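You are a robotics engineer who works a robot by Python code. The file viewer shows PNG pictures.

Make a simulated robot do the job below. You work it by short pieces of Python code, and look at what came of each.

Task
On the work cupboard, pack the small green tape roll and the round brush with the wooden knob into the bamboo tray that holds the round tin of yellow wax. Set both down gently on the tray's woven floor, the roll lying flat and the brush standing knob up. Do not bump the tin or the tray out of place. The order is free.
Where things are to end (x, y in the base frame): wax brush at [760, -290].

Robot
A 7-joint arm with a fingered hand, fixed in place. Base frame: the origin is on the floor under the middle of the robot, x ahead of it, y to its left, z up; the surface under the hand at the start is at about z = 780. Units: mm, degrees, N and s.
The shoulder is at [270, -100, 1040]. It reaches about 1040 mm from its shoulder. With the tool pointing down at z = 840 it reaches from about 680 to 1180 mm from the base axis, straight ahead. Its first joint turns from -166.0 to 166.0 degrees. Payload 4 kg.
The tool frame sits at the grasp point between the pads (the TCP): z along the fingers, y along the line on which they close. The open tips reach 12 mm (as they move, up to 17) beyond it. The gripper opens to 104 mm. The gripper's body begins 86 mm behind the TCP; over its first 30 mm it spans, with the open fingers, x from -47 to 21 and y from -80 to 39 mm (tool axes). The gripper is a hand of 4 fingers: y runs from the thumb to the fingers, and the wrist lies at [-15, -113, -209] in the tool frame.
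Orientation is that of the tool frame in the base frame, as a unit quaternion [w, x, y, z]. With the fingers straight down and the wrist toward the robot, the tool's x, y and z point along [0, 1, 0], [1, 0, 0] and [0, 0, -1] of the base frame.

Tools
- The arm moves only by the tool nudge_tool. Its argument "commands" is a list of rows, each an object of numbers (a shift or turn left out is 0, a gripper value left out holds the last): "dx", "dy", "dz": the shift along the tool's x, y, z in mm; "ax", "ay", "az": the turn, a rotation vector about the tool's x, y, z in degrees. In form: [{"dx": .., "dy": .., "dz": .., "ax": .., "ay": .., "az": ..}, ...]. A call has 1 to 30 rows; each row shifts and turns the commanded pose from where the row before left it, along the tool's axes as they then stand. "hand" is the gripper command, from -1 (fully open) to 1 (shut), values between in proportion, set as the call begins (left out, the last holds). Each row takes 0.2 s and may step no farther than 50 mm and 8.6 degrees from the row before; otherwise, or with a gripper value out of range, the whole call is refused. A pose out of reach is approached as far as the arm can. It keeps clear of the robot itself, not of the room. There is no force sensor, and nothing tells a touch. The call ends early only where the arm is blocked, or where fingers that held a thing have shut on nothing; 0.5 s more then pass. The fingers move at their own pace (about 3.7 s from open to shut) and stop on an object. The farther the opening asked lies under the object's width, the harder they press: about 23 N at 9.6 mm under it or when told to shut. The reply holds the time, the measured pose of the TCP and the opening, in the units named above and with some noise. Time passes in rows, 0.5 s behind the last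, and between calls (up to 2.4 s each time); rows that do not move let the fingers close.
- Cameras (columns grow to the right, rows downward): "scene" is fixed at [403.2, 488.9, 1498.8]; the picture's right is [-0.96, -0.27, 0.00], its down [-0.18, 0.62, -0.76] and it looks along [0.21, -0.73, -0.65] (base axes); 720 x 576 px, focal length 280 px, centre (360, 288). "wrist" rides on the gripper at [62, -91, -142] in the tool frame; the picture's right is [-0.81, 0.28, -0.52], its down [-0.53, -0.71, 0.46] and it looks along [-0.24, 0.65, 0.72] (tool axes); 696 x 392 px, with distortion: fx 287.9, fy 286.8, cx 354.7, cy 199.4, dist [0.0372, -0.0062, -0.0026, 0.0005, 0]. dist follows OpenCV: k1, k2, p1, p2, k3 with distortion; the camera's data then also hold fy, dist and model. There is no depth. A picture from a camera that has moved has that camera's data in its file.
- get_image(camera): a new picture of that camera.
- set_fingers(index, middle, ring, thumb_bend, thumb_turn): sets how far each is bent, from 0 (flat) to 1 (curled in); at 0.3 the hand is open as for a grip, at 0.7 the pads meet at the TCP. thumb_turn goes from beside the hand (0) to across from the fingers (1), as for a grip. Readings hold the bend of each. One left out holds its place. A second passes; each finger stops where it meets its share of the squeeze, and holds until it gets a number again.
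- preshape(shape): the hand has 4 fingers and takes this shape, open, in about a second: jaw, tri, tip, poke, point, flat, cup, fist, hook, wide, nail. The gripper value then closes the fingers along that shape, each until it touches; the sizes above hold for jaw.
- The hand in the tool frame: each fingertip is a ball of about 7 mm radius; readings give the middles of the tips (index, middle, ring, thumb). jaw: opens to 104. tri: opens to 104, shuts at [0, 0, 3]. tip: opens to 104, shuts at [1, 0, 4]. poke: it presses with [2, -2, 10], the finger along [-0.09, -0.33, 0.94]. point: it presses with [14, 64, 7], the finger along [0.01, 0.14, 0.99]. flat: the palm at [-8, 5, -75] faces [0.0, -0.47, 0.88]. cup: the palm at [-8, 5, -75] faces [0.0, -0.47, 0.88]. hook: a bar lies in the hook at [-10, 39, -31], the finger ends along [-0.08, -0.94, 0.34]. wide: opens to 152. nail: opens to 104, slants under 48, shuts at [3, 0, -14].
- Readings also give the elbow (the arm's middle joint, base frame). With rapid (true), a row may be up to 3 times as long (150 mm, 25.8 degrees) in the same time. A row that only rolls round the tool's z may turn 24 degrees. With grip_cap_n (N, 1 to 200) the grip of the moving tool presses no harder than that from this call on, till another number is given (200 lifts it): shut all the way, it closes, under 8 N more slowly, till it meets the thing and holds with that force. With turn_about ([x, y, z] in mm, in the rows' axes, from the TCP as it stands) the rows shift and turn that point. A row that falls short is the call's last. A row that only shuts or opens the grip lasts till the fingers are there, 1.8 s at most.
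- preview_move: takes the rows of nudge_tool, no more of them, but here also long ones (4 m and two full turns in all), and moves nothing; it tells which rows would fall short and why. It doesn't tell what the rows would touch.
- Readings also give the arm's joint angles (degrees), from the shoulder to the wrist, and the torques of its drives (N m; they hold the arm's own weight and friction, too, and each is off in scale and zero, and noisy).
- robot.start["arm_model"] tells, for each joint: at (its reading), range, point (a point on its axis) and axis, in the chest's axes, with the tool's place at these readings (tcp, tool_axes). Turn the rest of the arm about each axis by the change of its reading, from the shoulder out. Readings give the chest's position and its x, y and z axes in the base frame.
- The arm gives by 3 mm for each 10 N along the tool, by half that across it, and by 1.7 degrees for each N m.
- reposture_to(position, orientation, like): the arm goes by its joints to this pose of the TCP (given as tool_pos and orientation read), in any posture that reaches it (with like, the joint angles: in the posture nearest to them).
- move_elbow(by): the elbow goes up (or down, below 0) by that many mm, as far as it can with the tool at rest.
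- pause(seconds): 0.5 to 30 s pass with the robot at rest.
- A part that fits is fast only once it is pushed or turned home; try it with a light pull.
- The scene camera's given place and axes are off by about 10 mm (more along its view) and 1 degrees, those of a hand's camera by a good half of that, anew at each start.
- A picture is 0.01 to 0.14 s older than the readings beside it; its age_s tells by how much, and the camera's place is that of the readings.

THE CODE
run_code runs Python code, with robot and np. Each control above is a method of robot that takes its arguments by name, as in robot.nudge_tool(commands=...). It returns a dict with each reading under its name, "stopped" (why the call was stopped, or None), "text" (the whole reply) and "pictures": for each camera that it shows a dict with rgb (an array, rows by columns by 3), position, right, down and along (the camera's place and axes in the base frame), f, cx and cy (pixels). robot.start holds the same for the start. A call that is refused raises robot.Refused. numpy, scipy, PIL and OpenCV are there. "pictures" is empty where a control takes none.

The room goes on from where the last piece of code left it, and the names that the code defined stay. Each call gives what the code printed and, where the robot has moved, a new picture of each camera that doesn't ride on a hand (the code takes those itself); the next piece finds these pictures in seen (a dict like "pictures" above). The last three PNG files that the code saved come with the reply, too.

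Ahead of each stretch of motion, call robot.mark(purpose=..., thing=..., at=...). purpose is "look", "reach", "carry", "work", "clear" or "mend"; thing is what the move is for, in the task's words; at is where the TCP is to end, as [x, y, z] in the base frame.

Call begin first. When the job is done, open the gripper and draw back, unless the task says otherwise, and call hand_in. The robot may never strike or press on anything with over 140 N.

Request:
begin()

```text
The code runs in /workdir/runs/start0.
time: 0.0
tool_pos: [626.6, -391.4, 1052.7]
orientation: [-0.002, 0.707, 0.707, 0.0]
width: 103.7
shape: jaw
bend: [0.3, 0.3, 0.3, 0.3, 0.97]
fingertips: [[6.6, 57.9, 3.0], [-10.7, 58.9, 4.0], [-27.7, 59.1, -0.4], [0.1, -59.1, 1.9]]
joint angles: [47.9, 3.4, -3.9, 124.0, 49.5, 38.8, -87.8]
joint torques: [0.51, -9.65, 0.06, -11.28, 0.43, -0.23, -0.27]
elbow: [310.6, -151.3, 1459.6]
chest position: [271.7, -1.3, 1038.9]
chest axes: [[1.0, 0.0004, -0.0015], [-0.0004, 1.0, 0.0014], [0.0015, -0.0014, 1.0]]
at 0 s; pictures: scene
```

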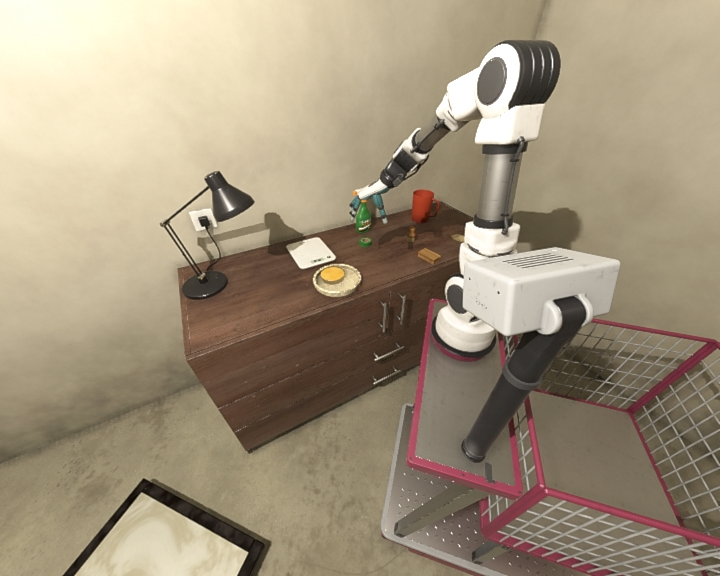

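```python
from PIL import Image
import cv2, json
print({k:v for k,v in robot.start.items() if k not in('pictures',)})
s=robot.get_image(camera='scene'); w=robot.get_image(camera='wrist')
S=s['pictures']['scene']; W=w['pictures']['wrist']
print({k:v for k,v in S.items() if k!='rgb'}); print({k:v for k,v in W.items() if k!='rgb'})
Image.fromarray(S['rgb'][170:320,280:490]).resize((1260,900),Image.BICUBIC).save('s.png')
Image.fromarray(W['rgb']).resize((1392,784),Image.BICUBIC).save('w.png')
```

```text
{'stopped': None, 'text': 'time: 0.0\ntool_pos: [626.6, -391.4, 1052.7]\norientation: [-0.002, 0.707, 0.707, 0.0]\nwidth: 103.7\nshape: jaw\nbend: [0.3, 0.3, 0.3, 0.3, 0.97]\nfingertips: [[6.6, 57.9, 3.0], [-10.7, 58.9, 4.0], [-27.7, 59.1, -0.4], [0.1, -59.1, 1.9]]\njoint angles: [47.9, 3.4, -3.9, 124.0, 49.5, 38.8, -87.8]\njoint torques: [0.51, -9.65, 0.06, -11.28, 0.43, -0.23, -0.27]\nelbow: [310.6, -151.3, 1459.6]\nchest position: [271.7, -1.3, 1038.9]\nchest axes: [[1.0, 0.0004, -0.0015], [-0.0004, 1.0, 0.0014], [0.0015, -0.0014, 1.0]]', 'time': 0.0, 'tool_pos': [626.6, -391.4, 1052.7], 'orientation': [-0.002, 0.707, 0.707, 0.0], 'width': 103.7, 'shape': 'jaw', 'bend': [0.3, 0.3, 0.3, 0.3, 0.97], 'fingertips': [[6.6, 57.9, 3.0], [-10.7, 58.9, 4.0], [-27.7, 59.1, -0.4], [0.1, -59.1, 1.9]], 'joint angles': [47.9, 3.4, -3.9, 124.0, 49.5, 38.8, -87.8], 'joint torques': [0.51, -9.65, 0.06, -11.28, 0.43, -0.23, -0.27], 'elbow': [310.6, -151.3, 1459.6], 'chest position': [271.7, -1.3, 1038.9], 'chest axes': [[1.0, 0.0004, -0.0015], [-0.0004, 1.0, 0.0014], [0.0015, -0.0014, 1.0]], 'arm_model': {'at': [47.9, 3.44, -3.95, 123.97, 49.54, 38.81, -87.79], 'range': [[-164.0, 164.0], [-84.0, 118.0], [-147.0, 147.0], [2.0, 147.0], [-164.0, 164.0], [-115.0, 115.0], [-172.0, 172.0]], 'point':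 [[-1.3, -98.8, -142.8], [-1.5, -98.6, 1.2], [3.4, -104.1, 128.2], [39.6, -148.3, 422.2], [113.6, -242.8, 381.2], [238.8, -403.1, 226.3], [281.1, -403.2, 170.4]], 'axis': [[0.0015, -0.0014, -1.0], [0.742, 0.6704, 0.0002], [0.0388, -0.0432, 0.9983], [0.7863, 0.6178, -0.0038], [0.4897, -0.627, -0.6058], [0.7968, 0.0399, 0.6029], [0.6034, -0.001, -0.7975]], 'slides': [False, False, False, False, False, False, False], 'tcp': [352.7, -388.4, 17.2], 'tool_axes': [[-0.0004, 1.0, -0.0016], [1.0, 0.0004, 0.002], [0.002, -0.0016, -1.0]]}}
{'position': array([ 403.2,  488.9, 1498.8]), 'right': array([-0.9621, -0.2725,  0.    ]), 'down': array([-0.1759,  0.621 , -0.7638]), 'along': array([ 0.2082, -0.7349, -0.6454]), 'f': 280.5, 'cx': 360.0, 'cy': 288.0, 'age_s': 0.017}
{'position': array([ 534.4, -328.1, 1195.2]), 'right': array([ 0.2762, -0.8117,  0.5146]), 'down': array([-0.7136, -0.5319, -0.456 ]), 'along': array([ 0.6438, -0.2412, -0.7262]), 'f': 287.9, 'cx': 354.7, 'cy': 199.4, 'fy': 286.8, 'dist': array([ 0.0372, -0.0062, -0.0026,  0.0005,  0.    ]), 'model': 'radial', 'age_s': 0.032}
at 0 s; pictures: s.png, w.png
```

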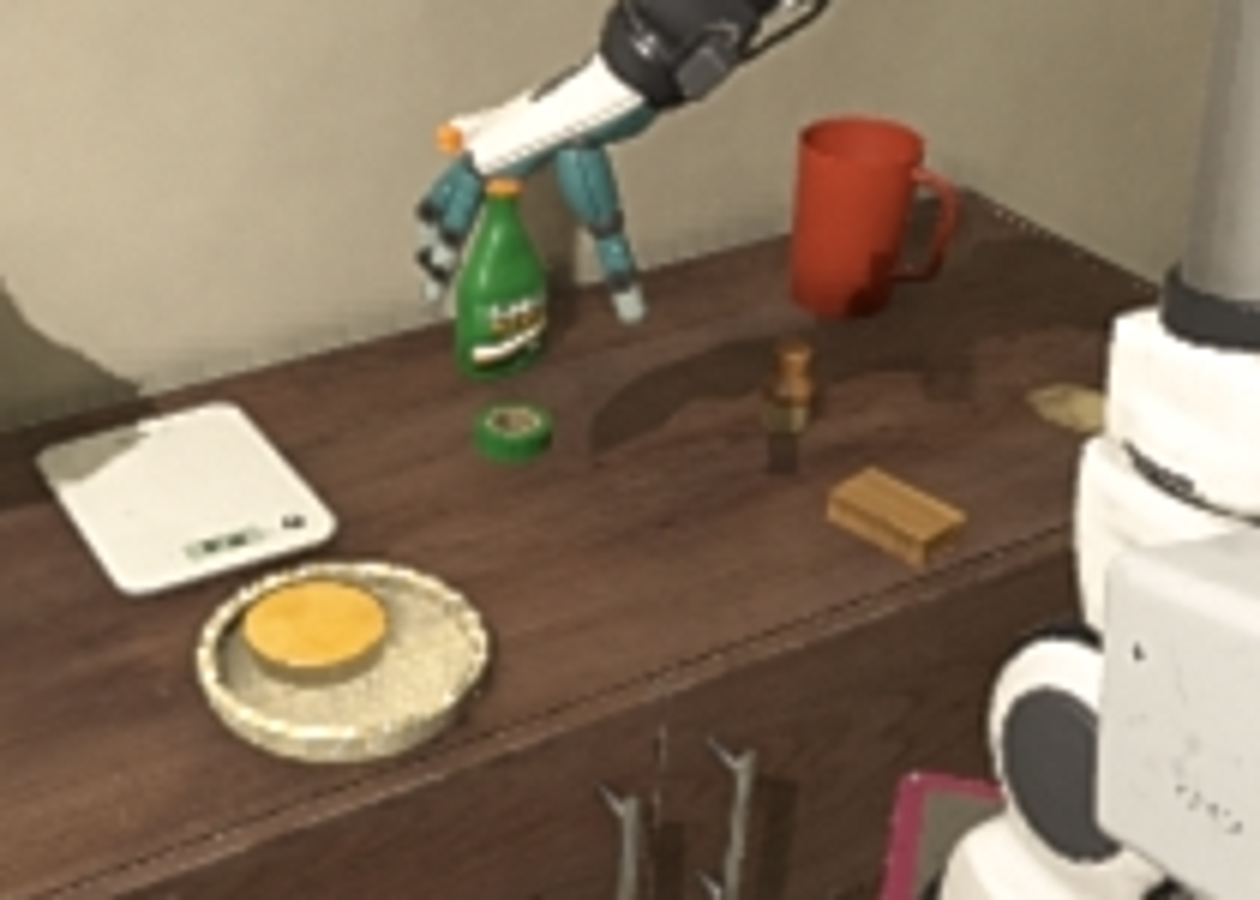

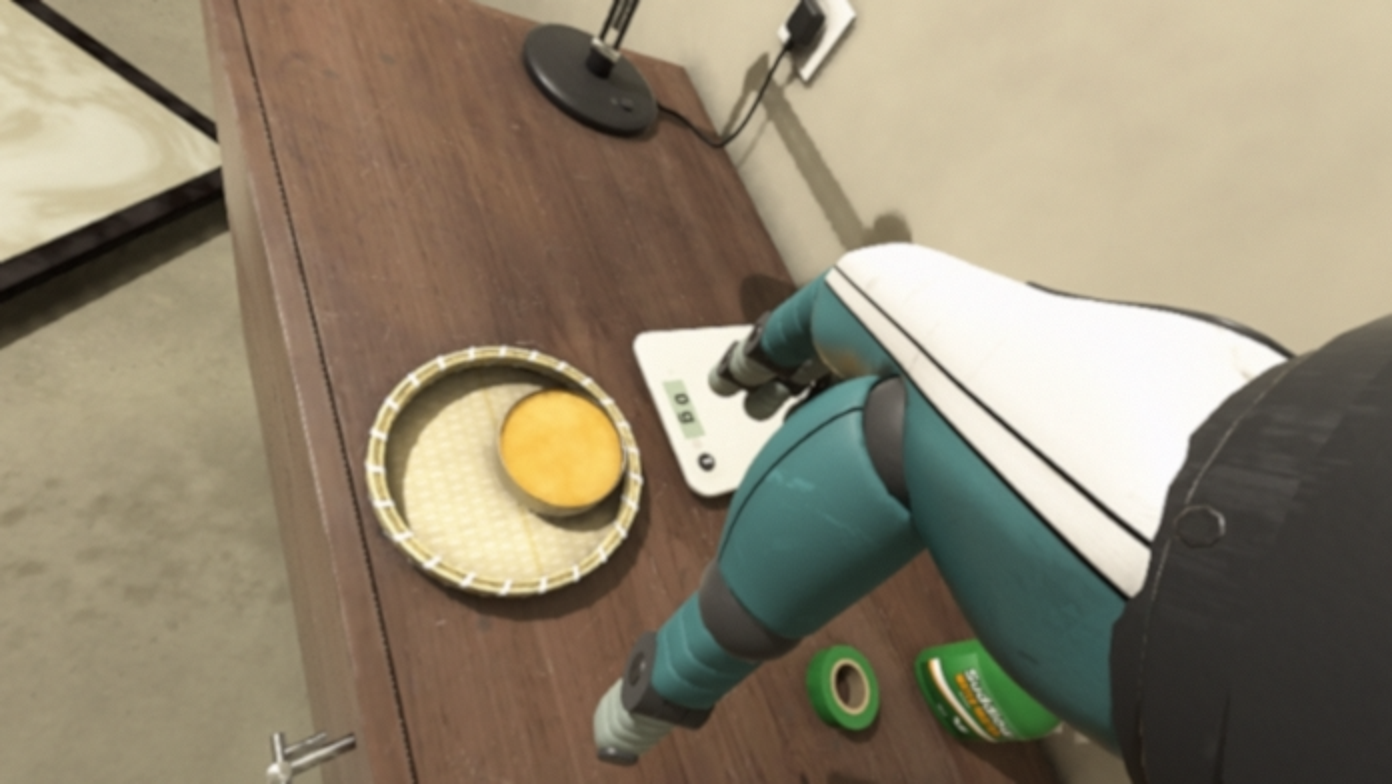

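```python
from scipy.spatial.transform import Rotation as Rot
np.set_printoptions(precision=1,suppress=True)
def ray(C,u,v):
    if 'dist' in C:
        K=np.array([[C['f'],0,C['cx']],[0,C['fy'],C['cy']],[0,0,1]])
        x,y=cv2.undistortPoints(np.array([[[u,v]]],float),K,np.array(C['dist']))[0,0]
    else: x,y=(u-C['cx'])/C['f'],(v-C['cy'])/C['f']
    d=C['along']+x*C['right']+y*C['down']; return d/np.linalg.norm(d)
def onz(C,u,v,z):
    d=ray(C,u,v); return C['position']+d*(z-C['position'][2])/d[2]
def proj(C,P):
    P=np.atleast_2d(P)-C['position']; X=np.c_[P@C['right'],P@C['down'],P@C['along']]
    K=np.array([[C['f'],0,C['cx']],[0,C.get('fy',C['f']),C['cy']],[0,0,1]])
    return cv2.projectPoints(X,np.zeros(3),np.zeros(3),K,np.array(C.get('dist',np.zeros(5))))[0][:,0]
def tri(obs):
    A=np.zeros((3,3));b=np.zeros(3)
    for C,u,v in obs:
        d=ray(C,u,v);M=np.eye(3)-np.outer(d,d);A+=M;b+=M@C['position']
    p=np.linalg.solve(A,b)
    return p,[round(float(np.linalg.norm(np.cross(p-C['position'],ray(C,u,v)))),1) for C,u,v in obs]
sp=lambda x,y:(S,280+(x+.5)/6-.5,170+(y+.5)/6-.5)
wp=lambda x,y:(W,(x+.5)/2-.5,(y+.5)/2-.5)
print('tin',tri([sp(316,624),wp(561,448)]))
print('tape top',tri([sp(513,422),wp(851,686)]))
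print('scale button',tri([sp(293,521),wp(707,461)]))
print('scale disp',tri([sp(225,543),wp(683,409)]))
print('tray',tri([sp(343,651),wp(505,470)]))
print('brush bottom',onz(*sp(783,468),780), 'top', [onz(*sp(793,350),z) for z in (860,880,900)])
print('bottle',onz(*sp(500,365),780),'mug',onz(*sp(840,298),780),'block',onz(*sp(895,510),800))
def crop(C,box,k,name):
    x0,y0,x1,y1=box
    Image.fromarray(C['rgb'][y0:y1,x0:x1]).resize(((x1-x0)*k,(y1-y0)*k),Image.BICUBIC).save(name)
def avg(cam,n=8):
    L=[robot.get_image(camera=cam)['pictures'][cam] for i in range(n)]
    C=dict(L[-1]);C['rgb']=np.mean([l['rgb'] for l in L],0).round().astype(np.uint8)
    for k in('position','right','down','along'): C[k]=np.mean([l[k] for l in L],0)
    return C
S0=avg('scene');W0=avg('wrist')
crop(S0,(395,220,435,260),24,'a.png');crop(W0,(170,160,340,320),6,'b.png');crop(W0,(390,310,460,380),12,'c.png')
```

```text
tin (array([ 761.1, -362. ,  800.8]), [1.6, 1.6])
tape top (array([ 705.2, -665.7,  797.2]), [0.7, 0.7])
scale button (array([ 822.8, -478. ,  799.7]), [0.6, 0.6])
scale disp (array([ 861. , -439.9,  797.3]), [1.4, 1.4])
tray (array([ 728.1, -335.9,  801.5]), [6.1, 6.1])
brush bottom [ 486.1 -683.3  780. ] top [array([ 493.9, -728.5,  860. ]), array([ 491. , -690.4,  880. ]), array([ 488.2, -652.3,  900. ])]
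bottle [ 747.9 -784.   780. ] mug [ 476.8 -993.6  780. ] block [ 394.8 -614.8  800. ]
at 0 s; pictures: a.png, b.png, c.png
```

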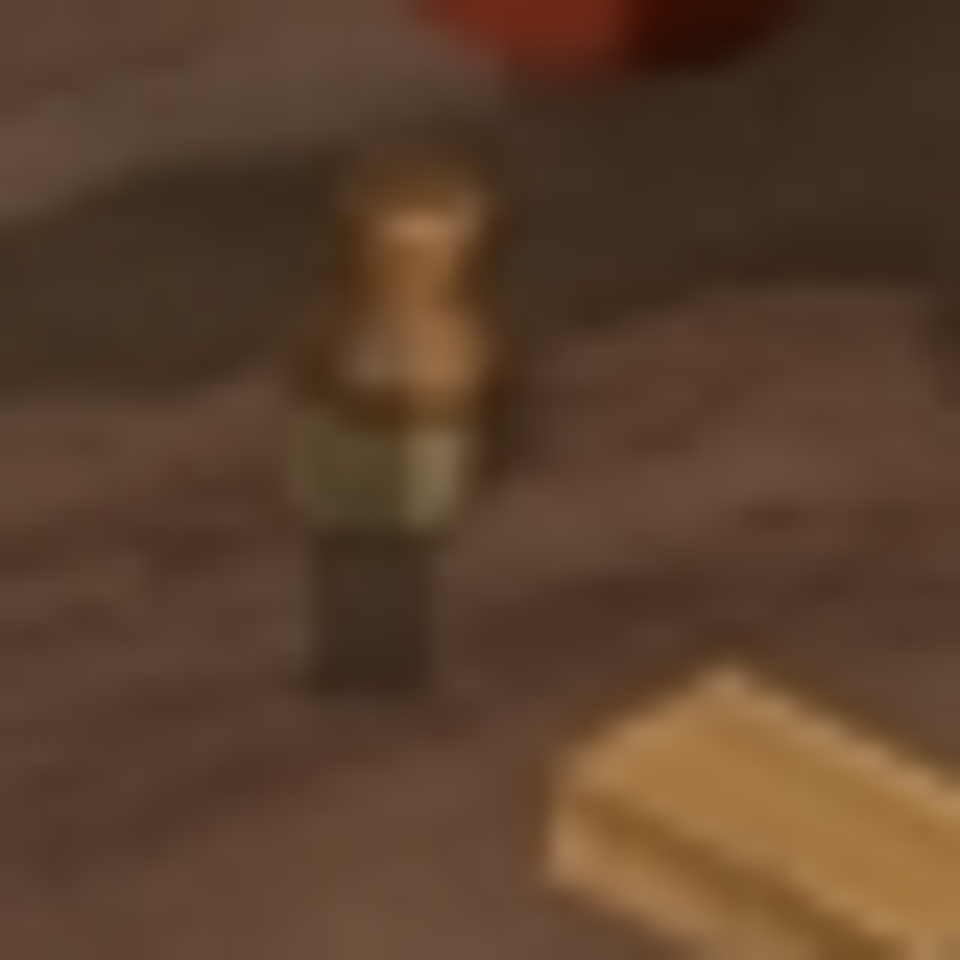

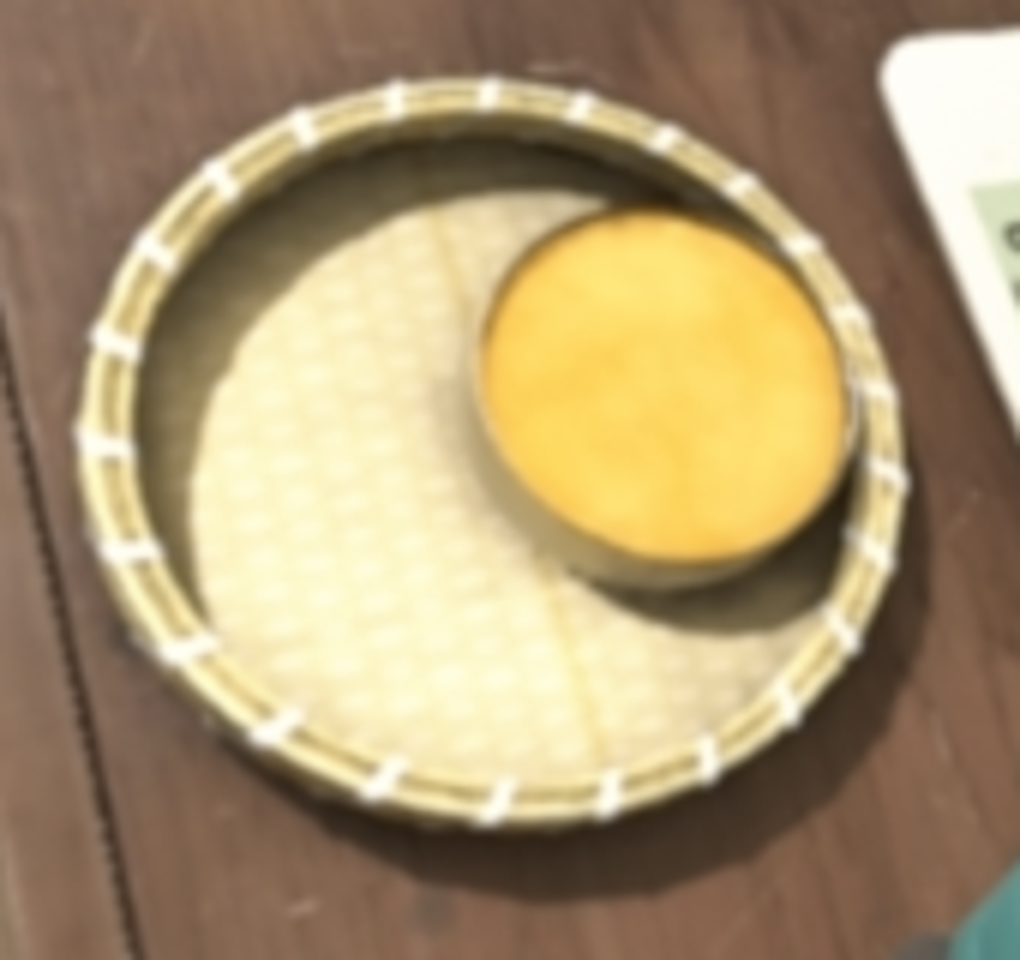

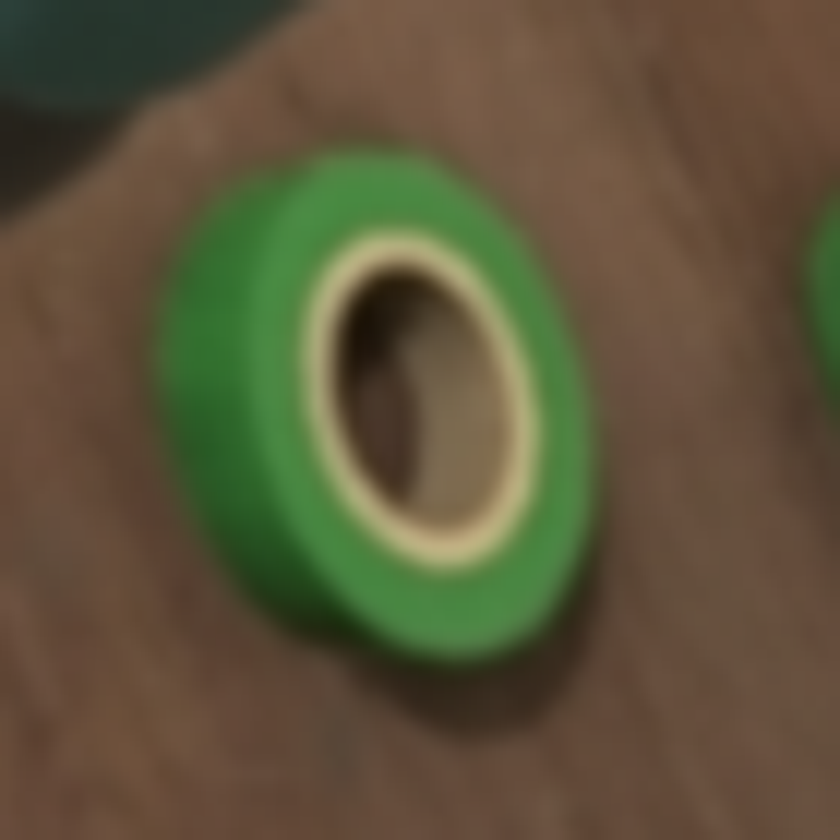

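```python
def cp(C,box,k): return lambda x,y:(C,box[0]+(x+.5)/k-.5,box[1]+(y+.5)/k-.5)
def circ(P):
    P=np.array(P)[:,:2];A=np.c_[2*P,np.ones(len(P))];s=np.linalg.lstsq(A,(P**2).sum(1),rcond=None)[0]
    r=np.sqrt(s[2]+s[0]**2+s[1]**2);return s[:2],round(r,1),round(np.std(np.linalg.norm(P-s[:2],axis=1)),2)
b=cp(W0,(170,160),6);c=cp(W0,(390,310),12);a=cp(S0,(395,220),24)
ties0=[(397,98),(489,93),(582,107),(666,139),(740,185),(802,245),(848,315),(877,392),(886,473),(875,554),(843,633),(788,705),(708,760),(609,795),(497,802),(383,780),(277,727),(188,650),(130,551),(104,445),(116,345),(154,253),(222,183),(305,129)]
tin0=[(480,375),(505,285),(570,228),(650,205),(740,228),(810,290),(852,400),(820,490),(760,545),(690,562),(600,537),(520,465)]
tape0=[(370,148),(290,180),(250,290),(262,440),(330,580),(455,660),(550,610),(597,470),(570,330),(480,200)]
for z in(797,803,810):
    print(z,'tray',circ([onz(*b(*p),z) for p in ties0]),'tin',circ([onz(*b(*p),z) for p in tin0]),'tape',circ([onz(*c(*p),z) for p in tape0]))
print('brush base front',onz(*a(385,535),780), onz(*a(295,470),780),onz(*a(475,480),780))
print([onz(*a(415,190),z) for z in (830,840,850,860)])
print('dark',onz(*a(310,695),780),onz(*a(432,695),780))
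print('table front edge',onz(*wp(365,780),780),onz(*wp(205,0),780),onz(*sp(1080,545),780),onz(*sp(150,890),780))
print('back',onz(*wp(685,70),780),onz(*wp(795,280),780),onz(*sp(960,185),780),onz(*sp(200,385),780))
print('bottle',onz(*wp(915,665),780),onz(*wp(955,738),780),onz(*sp(462,375),780),onz(*sp(540,358),780),[onz(*sp(503,183),z) for z in (900,920,940,960)])
crop(S0,(340,180,400,255),14,'a.png')
```

```text
797 tray (array([ 737.3, -340.9]), np.float64(91.7), np.float64(0.38)) tin (array([ 766.1, -364. ]), np.float64(48.8), np.float64(0.89)) tape (array([ 706.3, -665. ]), np.float64(31.3), np.float64(0.62))
803 tray (array([ 734.2, -340.7]), np.float64(90.3), np.float64(0.38)) tin (array([ 762.6, -363.5]), np.float64(48.1), np.float64(0.88)) tape (array([ 703.7, -660. ]), np.float64(30.8), np.float64(0.61))
810 tray (array([ 730.6, -340.5]), np.float64(88.7), np.float64(0.37)) tin (array([ 758.5, -362.8]), np.float64(47.2), np.float64(0.86)) tape (array([ 700.7, -654. ]), np.float64(30.2), np.float64(0.6))
brush base front [ 491.4 -737.1  780. ] [ 513.1 -758.   780. ] [ 476.4 -764.2  780. ]
[array([ 498.5, -790.7,  830. ]), array([ 497.1, -771.6,  840. ]), array([ 495.6, -752.4,  850. ]), array([ 494.2, -733.3,  860. ])]
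dark [ 497.1 -671.9  780. ] [ 473.8 -678.5  780. ]
table front edge [ 539.5 -363.   780. ] [964.2  59.9 780. ] [ 256.9 -636.3  780. ] [ 778.5 -119.1  780. ]
back [1410.8 -248.4  780. ] [1155.9 -515.2  780. ] [  385.8 -1288.4   780. ] [ 986.3 -679.9  780. ]
bottle [ 761.8 -752.9  780. ] [ 718.1 -804.9  780. ] [ 774.9 -757.9  780. ] [ 717.4 -805.7  780. ] [array([ 774.3, -886.9,  900. ]), array([ 761.9, -841. ,  920. ]), array([ 749.5, -795. ,  940. ]), array([ 737.1, -749.1,  960. ])]
at 0 s; pictures: a.png
```

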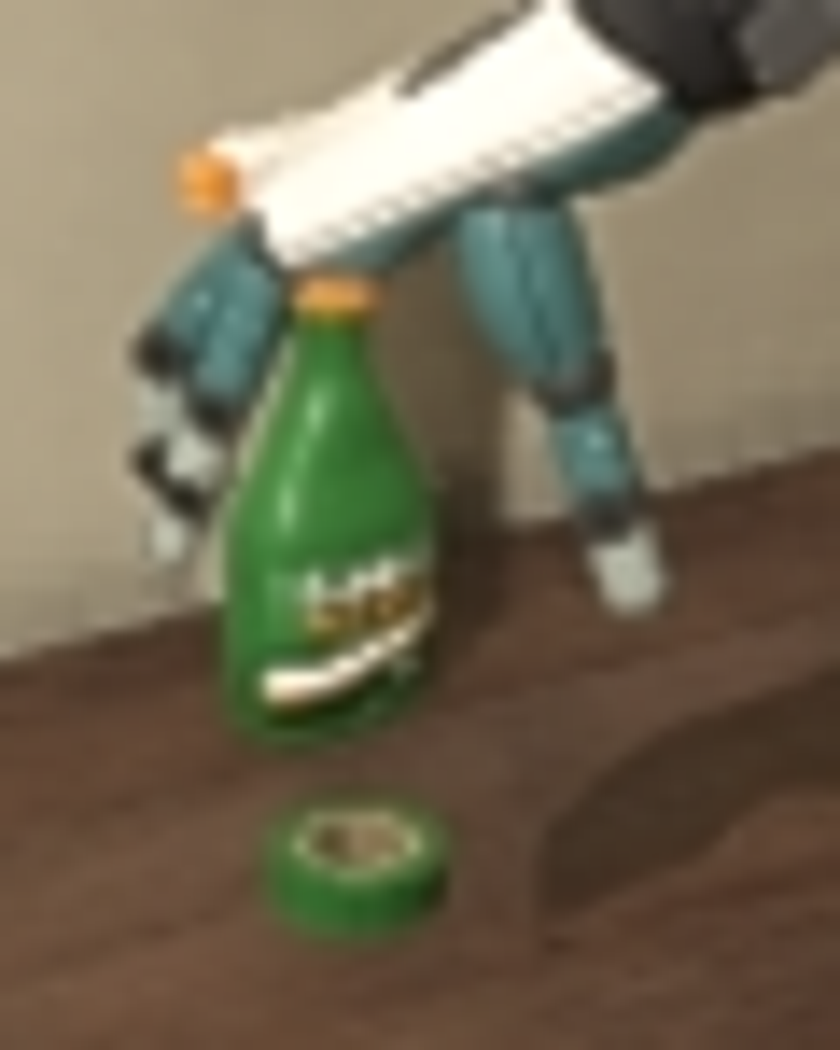

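```python
from scipy.spatial.transform import Slerp
from scipy.interpolate import CubicSpline, PchipInterpolator
R0=np.array([[0,1,0],[1,0,0],[0,0,-1.]]).T
def Ryaw(y): return Rot.from_euler('z',y,degrees=True).as_matrix()@R0
def q2R(q): return Rot.from_quat([q[1],q[2],q[3],q[0]]).as_matrix()
cmd={'p':np.array(robot.start['tool_pos']),'R':q2R(robot.start['orientation'])}
def rows_from(poses,p=None,R=None):
    p=cmd['p'] if p is None else p; R=cmd['R'] if R is None else R
    rows=[]
    for P,Q in poses:
        d=R.T@(np.array(P)-p); a=Rot.from_matrix(R.T@Q).as_rotvec(degrees=True)
        rows.append(dict(zip(('dx','dy','dz','ax','ay','az'),map(float,np.r_[d,a])))); p=np.array(P,float);R=Q
    return rows
for seq in ([([705,-665,890],Ryaw(0)),([705,-665,800],Ryaw(0)),([705,-665,880],Ryaw(0)),([695,-312,880],Ryaw(55)),([695,-312,803],Ryaw(55))],
            [([695,-312,900],Ryaw(55)),([495,-757,930],Ryaw(-30)),([495,-757,840],Ryaw(-30)),([495,-757,930],Ryaw(-30)),([760,-290,930],Ryaw(0)),([760,-290,845],Ryaw(0))]):
    print(robot.preview_move(commands=rows_from(seq))['text'])
print(w['text'])
```

```text
every row is in reach
fingertips at the last pose, as now bent (base frame): [[722.0, -261.0, 802.0], [737.0, -269.0, 801.0], [751.0, -279.0, 805.0], [660.0, -360.0, 803.0]]
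every row is in reach
fingertips at the last pose, as now bent (base frame): [[817.0, -283.0, 844.0], [818.0, -300.0, 843.0], [818.0, -317.0, 847.0], [700.0, -289.0, 845.0]]
taken
at 0 s; pictures: scene
```

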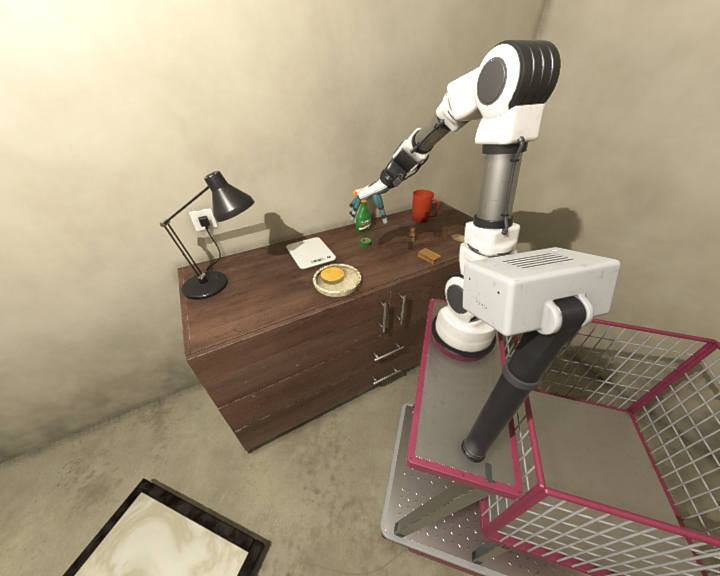

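```python
def path(wps,R1=None,step=35,astep=6,blend=25,rs=(0,1),nmin=2):
    P=[cmd['p']]+[np.array(w,float) for w in wps]
    pts=[P[0]]
    for i in range(1,len(P)-1):
        u=P[i-1]-P[i];v=P[i+1]-P[i];lu=np.linalg.norm(u);lv=np.linalg.norm(v)
        A=P[i]+u/lu*min(blend,lu*.5);B=P[i]+v/lv*min(blend,lv*.5)
        for t in np.linspace(0,1,12): pts.append((1-t)**2*A+2*t*(1-t)*P[i]+t*t*B)
    pts.append(P[-1]);pts=np.array(pts)
    L=np.r_[0,np.cumsum(np.linalg.norm(np.diff(pts,axis=0),axis=1)+1e-9)]
    R1=cmd['R'] if R1 is None else R1
    ang=np.degrees(Rot.from_matrix(cmd['R'].T@R1).magnitude())
    n=int(max(nmin,np.ceil(1.5*L[-1]/step),np.ceil(1.5*ang/astep/(rs[1]-rs[0]))))
    sl=Slerp([0,1],Rot.from_matrix([cmd['R'],R1]));out=[]
    for i in range(1,n+1):
        t=i/n;s_=3*t*t-2*t**3
        out.append((np.array([np.interp(s_*L[-1],L,pts[:,k]) for k in range(3)]),sl(np.clip((s_-rs[0])/(rs[1]-rs[0]),0,1)).as_matrix()))
    return out
def show(r):
    print({k:r[k] for k in('stopped','time','tool_pos','orientation','width','shape','bend','fingertips','joint angles','joint torques')},'cmd',cmd['p'])
def go(wps,R1=None,hand=None,cap=None,**kw):
    global last
    ps=path(wps,R1,**kw);args={}
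    if hand is not None: args['hand']=hand
    if cap is not None: args['grip_cap_n']=cap
    last=robot.nudge_tool(commands=rows_from(ps),**args)
    cmd['p'],cmd['R']=ps[-1]
    show(last)
    if last['stopped']: print(last['text'])
    return last
hw=lambda w:1-w/52
robot.mark(purpose='reach',thing='small green tape roll',at=[705,-665,798])
r=robot.preshape(shape='tri');show(r)
W0b=avg('wrist');r0b=r
r1=go([[695,-640,940],[703,-662,875]],Ryaw(10),hand=hw(90),blend=60,step=45)
W1=avg('wrist');S1=avg('scene')
crop(W0b,(0,0,696,392),2,'a.png');crop(W1,(0,0,696,392),2,'b.png');crop(S1,(280,170,490,320),6,'c.png')
```

```text
{'stopped': None, 'time': 0.9, 'tool_pos': [625.9, -391.3, 1054.3], 'orientation': [-0.002, 0.707, 0.707, 0.0], 'width': 102.3, 'shape': 'tri', 'bend': [0.31, 0.3, 0.92, 0.3, 0.97], 'fingertips': [[8.2, 58.1, 2.5], [-9.6, 58.9, 4.1], [-25.2, -7.0, -50.1], [0.1, -59.1, 1.9]], 'joint angles': [47.9, 3.5, -4.0, 123.9, 49.4, 38.9, -87.6], 'joint torques': [0.55, -9.49, 0.01, -11.48, 0.44, -0.2, -0.23]} cmd [ 626.6 -391.4 1052.7]
{'stopped': None, 'time': 4.4, 'tool_pos': [702.4, -660.3, 878.6], 'orientation': [0.002, 0.644, 0.765, -0.002], 'width': 89.0, 'shape': 'tri', 'bend': [0.35, 0.35, 0.95, 0.36, 0.98], 'fingertips': [[9.2, 52.3, 4.6], [-9.4, 52.2, 4.0], [-25.5, -7.5, -55.9], [-0.3, -53.7, 3.3]], 'joint angles': [59.3, 49.5, -3.7, 77.4, 50.7, 51.8, -103.6], 'joint torques': [0.61, -22.82, 0.16, -10.79, 0.42, 0.23, -0.25]} cmd [ 703. -662.  875.]
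at 4 s; pictures: scene, a.png, b.png, c.png
```

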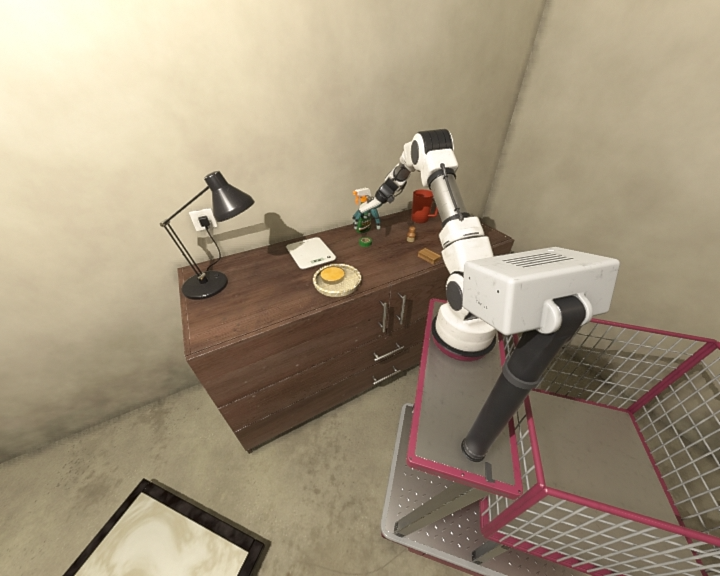

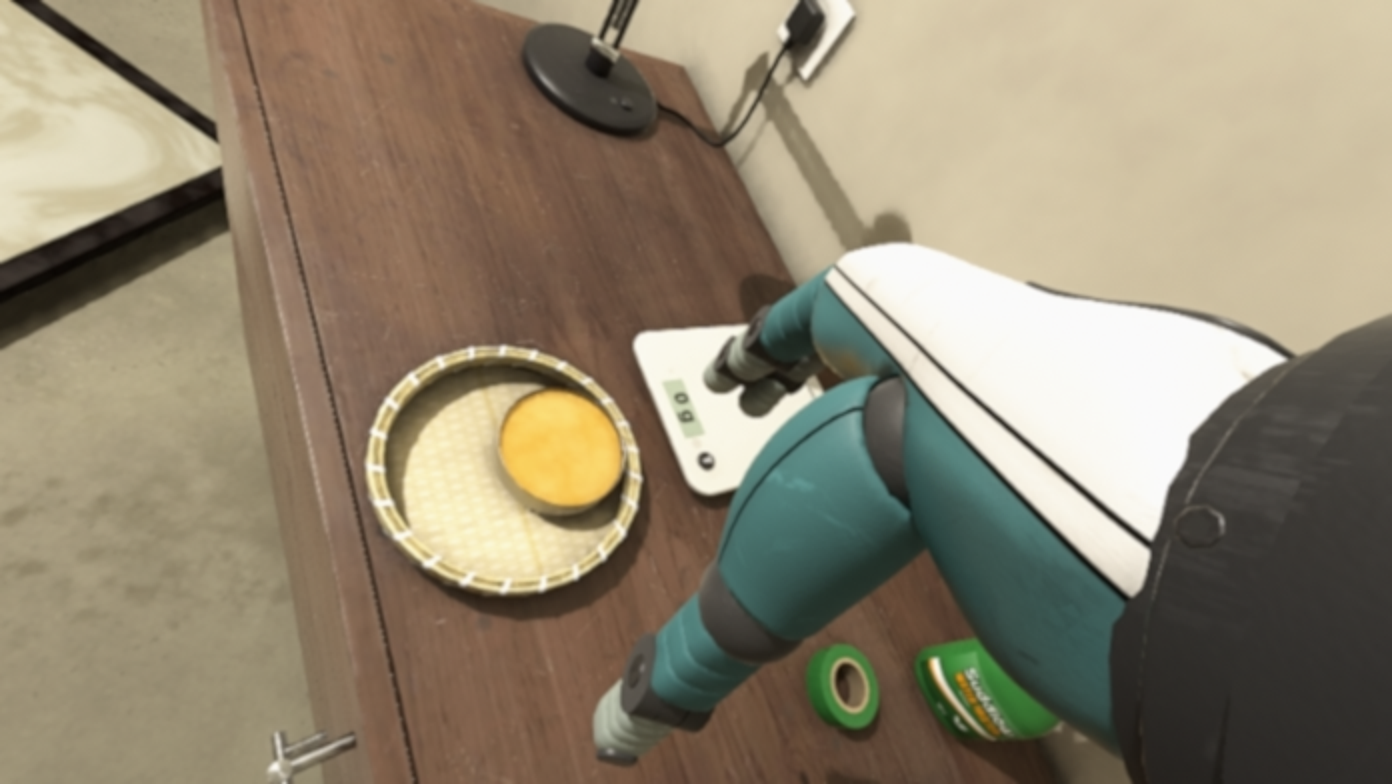

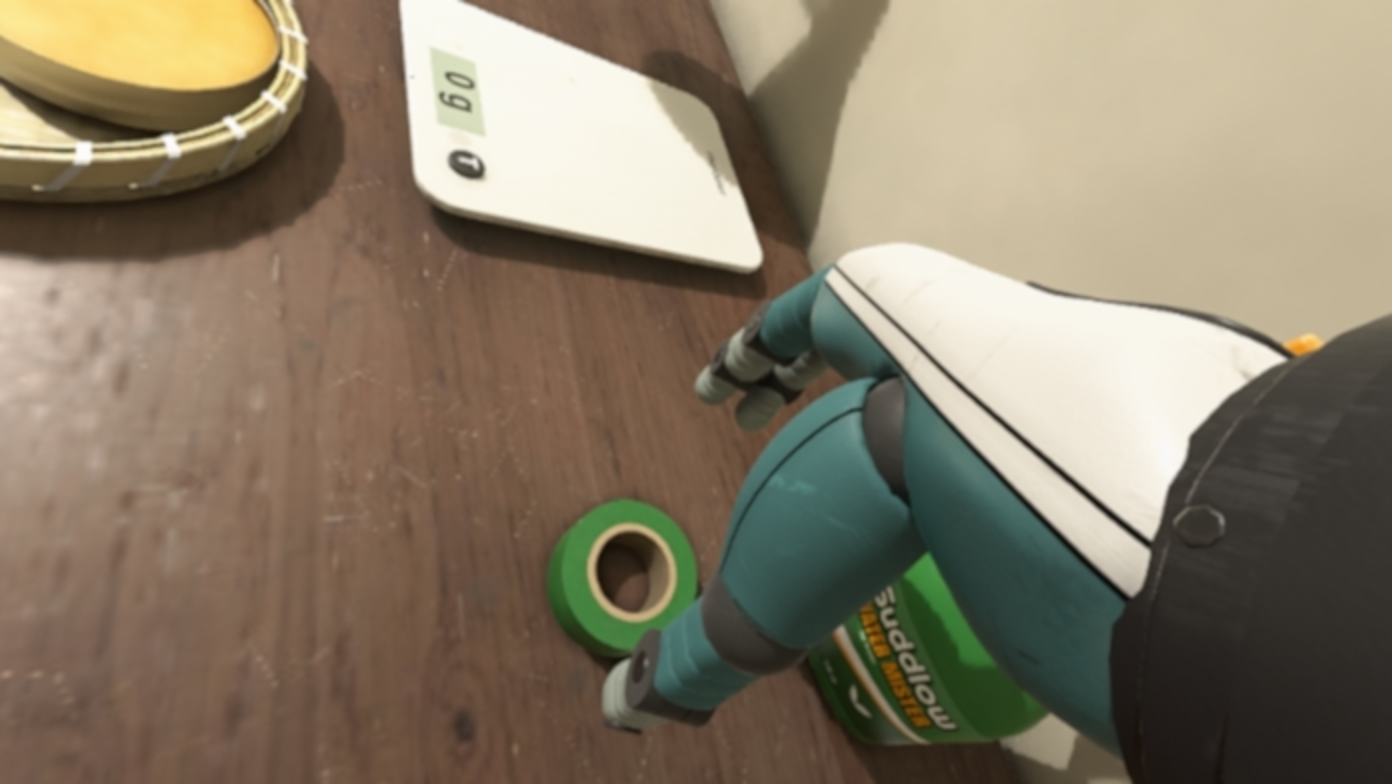

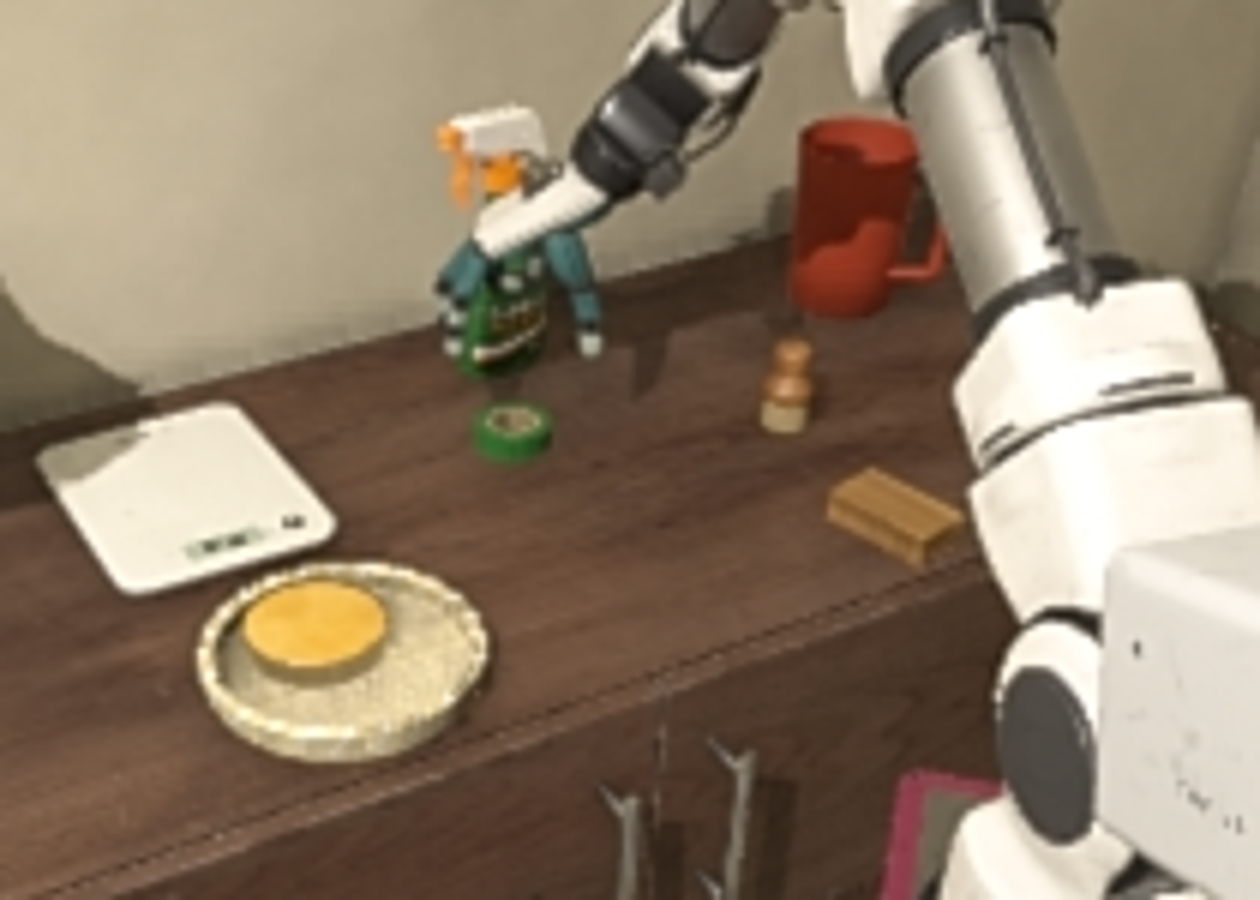

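```python
g=robot.get_image(camera='wrist');print([k for k in g])
for i in range(3): print(robot.get_image(camera='wrist')['pictures']['wrist']['position'])
def camtool(C,r):
    R=q2R(r['orientation']);p=np.array(r['tool_pos'])
    return R.T@(C['position']-p),R.T@np.c_[C['right'],C['down'],C['along']]
np.set_printoptions(precision=3)
for C,r in((W0,robot.start),(W0b,r0b),(W1,r1)): print(*camtool(C,r))
np.set_printoptions(precision=1)
def overlay(C,box,k,name,curves=(),pts=()):
    x0,y0,x1,y1=box
    im=np.array(Image.fromarray(C['rgb'][y0:y1,x0:x1]).resize(((x1-x0)*k,(y1-y0)*k),Image.BICUBIC))
    f=lambda uv:((uv-[x0,y0]+.5)*k-.5).round().astype(np.int32)
    for cu in curves: cv2.polylines(im,[f(proj(C,cu))],False,(255,0,255),1,cv2.LINE_AA)
    for p in pts: cv2.drawMarker(im,tuple(map(int,f(proj(C,p))[0])),(255,0,0),cv2.MARKER_CROSS,10,1)
    Image.fromarray(im).save(name)
th=np.linspace(0,2*np.pi,73)
ring=lambda x,y,z,r:np.c_[x+r*np.cos(th),y+r*np.sin(th),z+0*th]
def balls(C,r,rad=7):
    R=q2R(r['orientation']);out=[]
    for t in r['fingertips']:
        P=np.array(r['tool_pos'])+R@t;d=P-C['position'];d/=np.linalg.norm(d);u=np.cross(d,[0,0,1]);u/=np.linalg.norm(u);v=np.cross(d,u)
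        out.append(P+rad*(np.outer(np.cos(th),u)+np.outer(np.sin(th),v)))
    return out
overlay(W1,(250,150,420,385),5,'a.png',balls(W1,r1))
w0=cp(W0,(0,0),2);w1=cp(W1,(0,0),2)
print('tape',tri([c(421,399),w1(632,572)]))
print('button',tri([w0(707,461),w1(466,164)]))
crop(W1,(0,0,260,130),5,'b.png');crop(W0,(240,150,400,310),7,'c.png')
```

```text
['stopped', 'text', 'taken', 'pictures']
[ 601.2 -613.4 1019.8]
[ 601.2 -613.4 1019.8]
[ 601.2 -613.4 1019.8]
[  63.702  -92.602 -142.059] [[-0.81  -0.533 -0.243]
 [ 0.275 -0.712  0.646]
 [-0.518  0.457  0.724]]
[  61.998  -91.698 -140.466] [[-0.81  -0.532 -0.245]
 [ 0.274 -0.713  0.645]
 [-0.518  0.456  0.724]]
[  62.671  -91.79  -141.511] [[-0.811 -0.533 -0.241]
 [ 0.277 -0.713  0.644]
 [-0.515  0.456  0.726]]
tape (array([ 707.5, -668.4,  792.8]), [0.3, 0.3])
button (array([ 826.9, -480.4,  792.3]), [0.4, 0.4])
at 4 s; pictures: a.png, b.png, c.png
```

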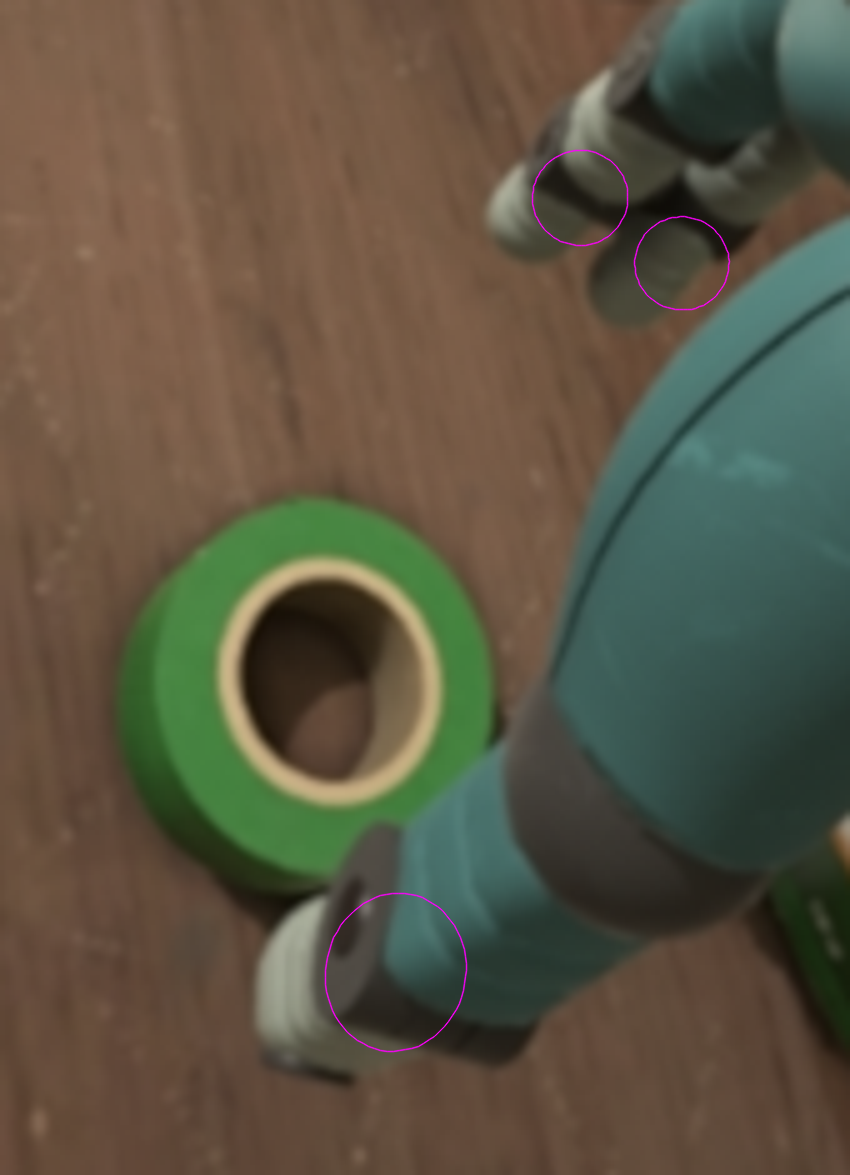

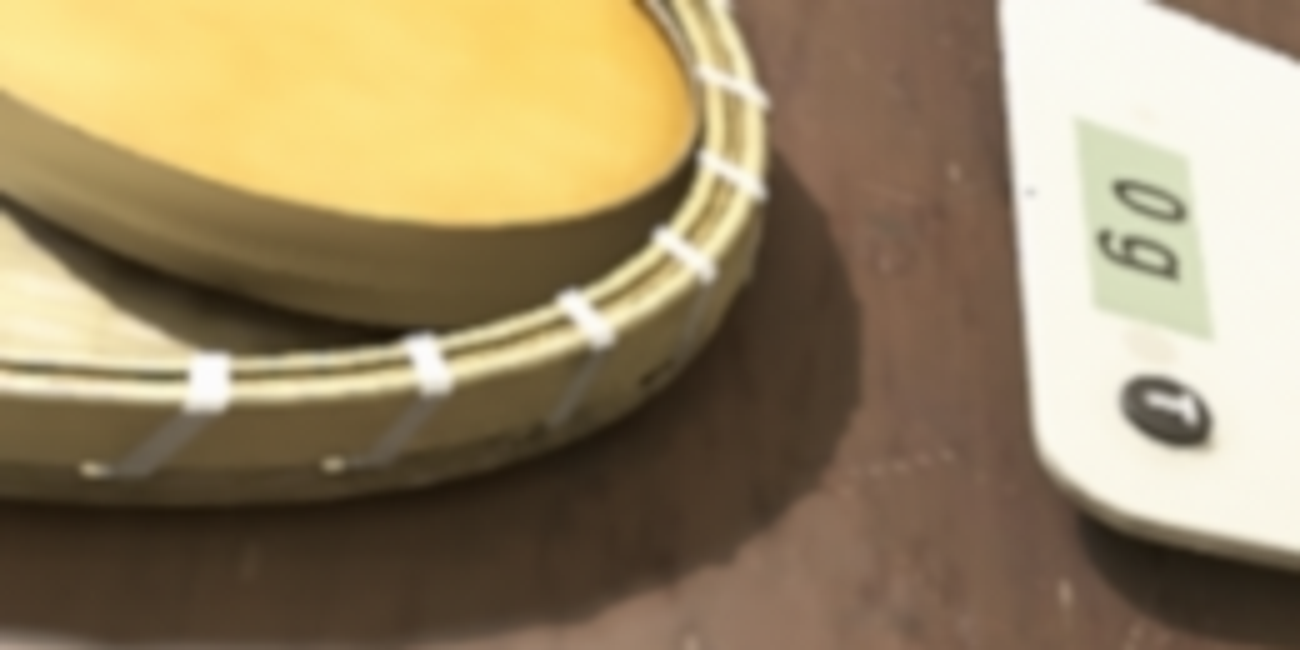

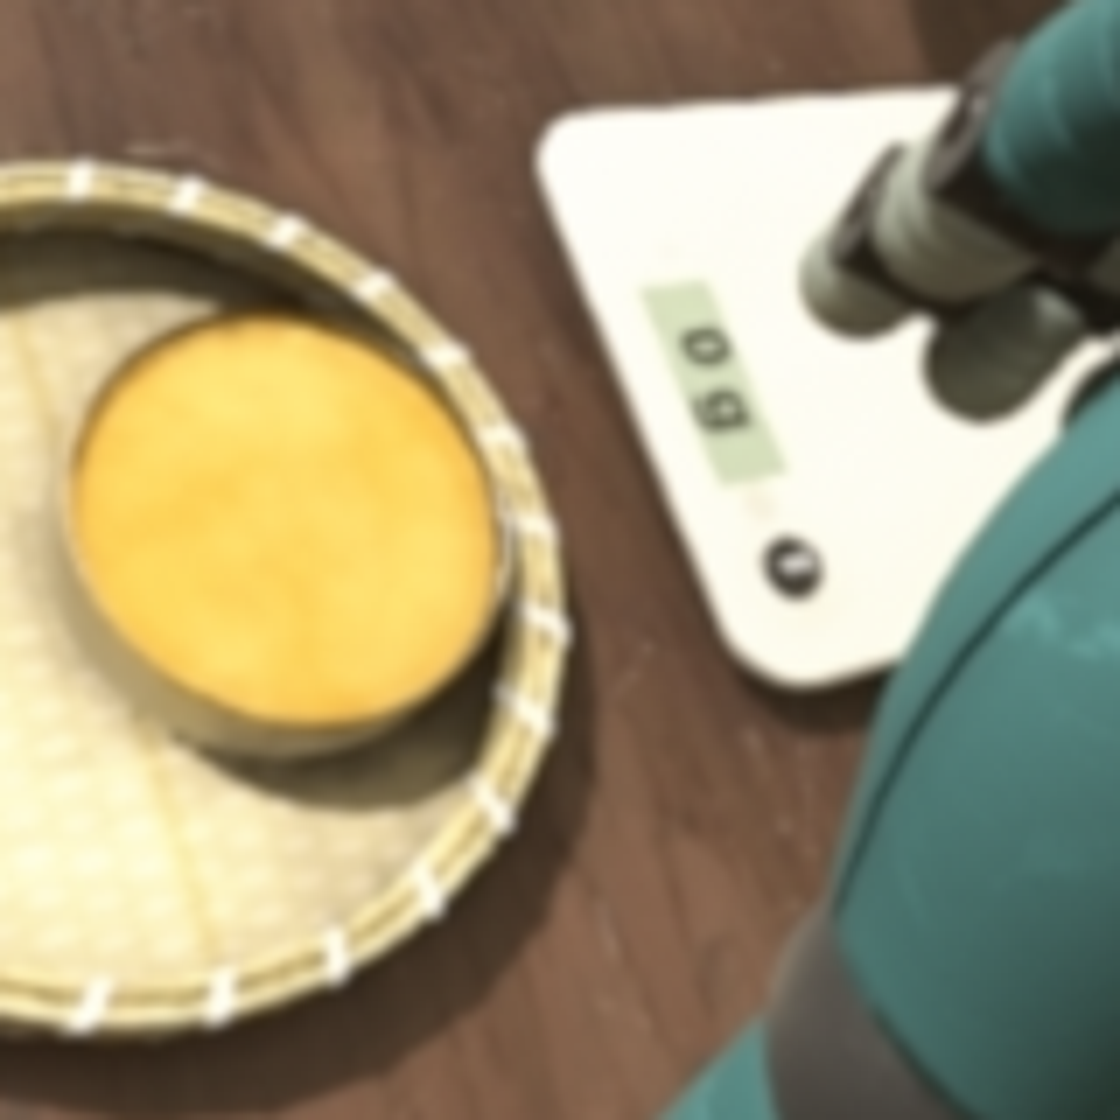

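```python
def ortho(C,z,x0,x1,y0,y1,res=0.5):
    xs=np.arange(x0,x1,res);ys=np.arange(y1,y0,-res);X,Y=np.meshgrid(xs,ys)
    P=np.c_[X.ravel(),Y.ravel(),np.full(X.size,z)]-C['position']
    zc=P@C['along'];x=P@C['right']/zc;y=P@C['down']/zc
    k1,k2,p1,p2,k3=C.get('dist',np.zeros(5));r2=x*x+y*y;f=1+k1*r2+k2*r2*r2
    u=(x*f+2*p1*x*y+p2*(r2+2*x*x))*C['f']+C['cx'];v=(y*f+p1*(r2+2*y*y)+2*p2*x*y)*C.get('fy',C['f'])+C['cy']
    u[(zc<1)|(r2>4)]=-10
    return cv2.remap(C['rgb'],u.reshape(X.shape).astype(np.float32),v.reshape(X.shape).astype(np.float32),cv2.INTER_CUBIC)
o0=ortho(W0,775,520,950,-800,-300,0.6);o1=ortho(W1,775,520,950,-800,-300,0.6)
Image.fromarray(np.hstack([o0,o1])).save('a.png')
overlay(W1,(335,165,405,225),14,'b.png',balls(W1,r1))
overlay(W1,(285,305,365,380),12,'c.png',balls(W1,r1))
```

```text
at 4 s; pictures: a.png, b.png, c.png
```

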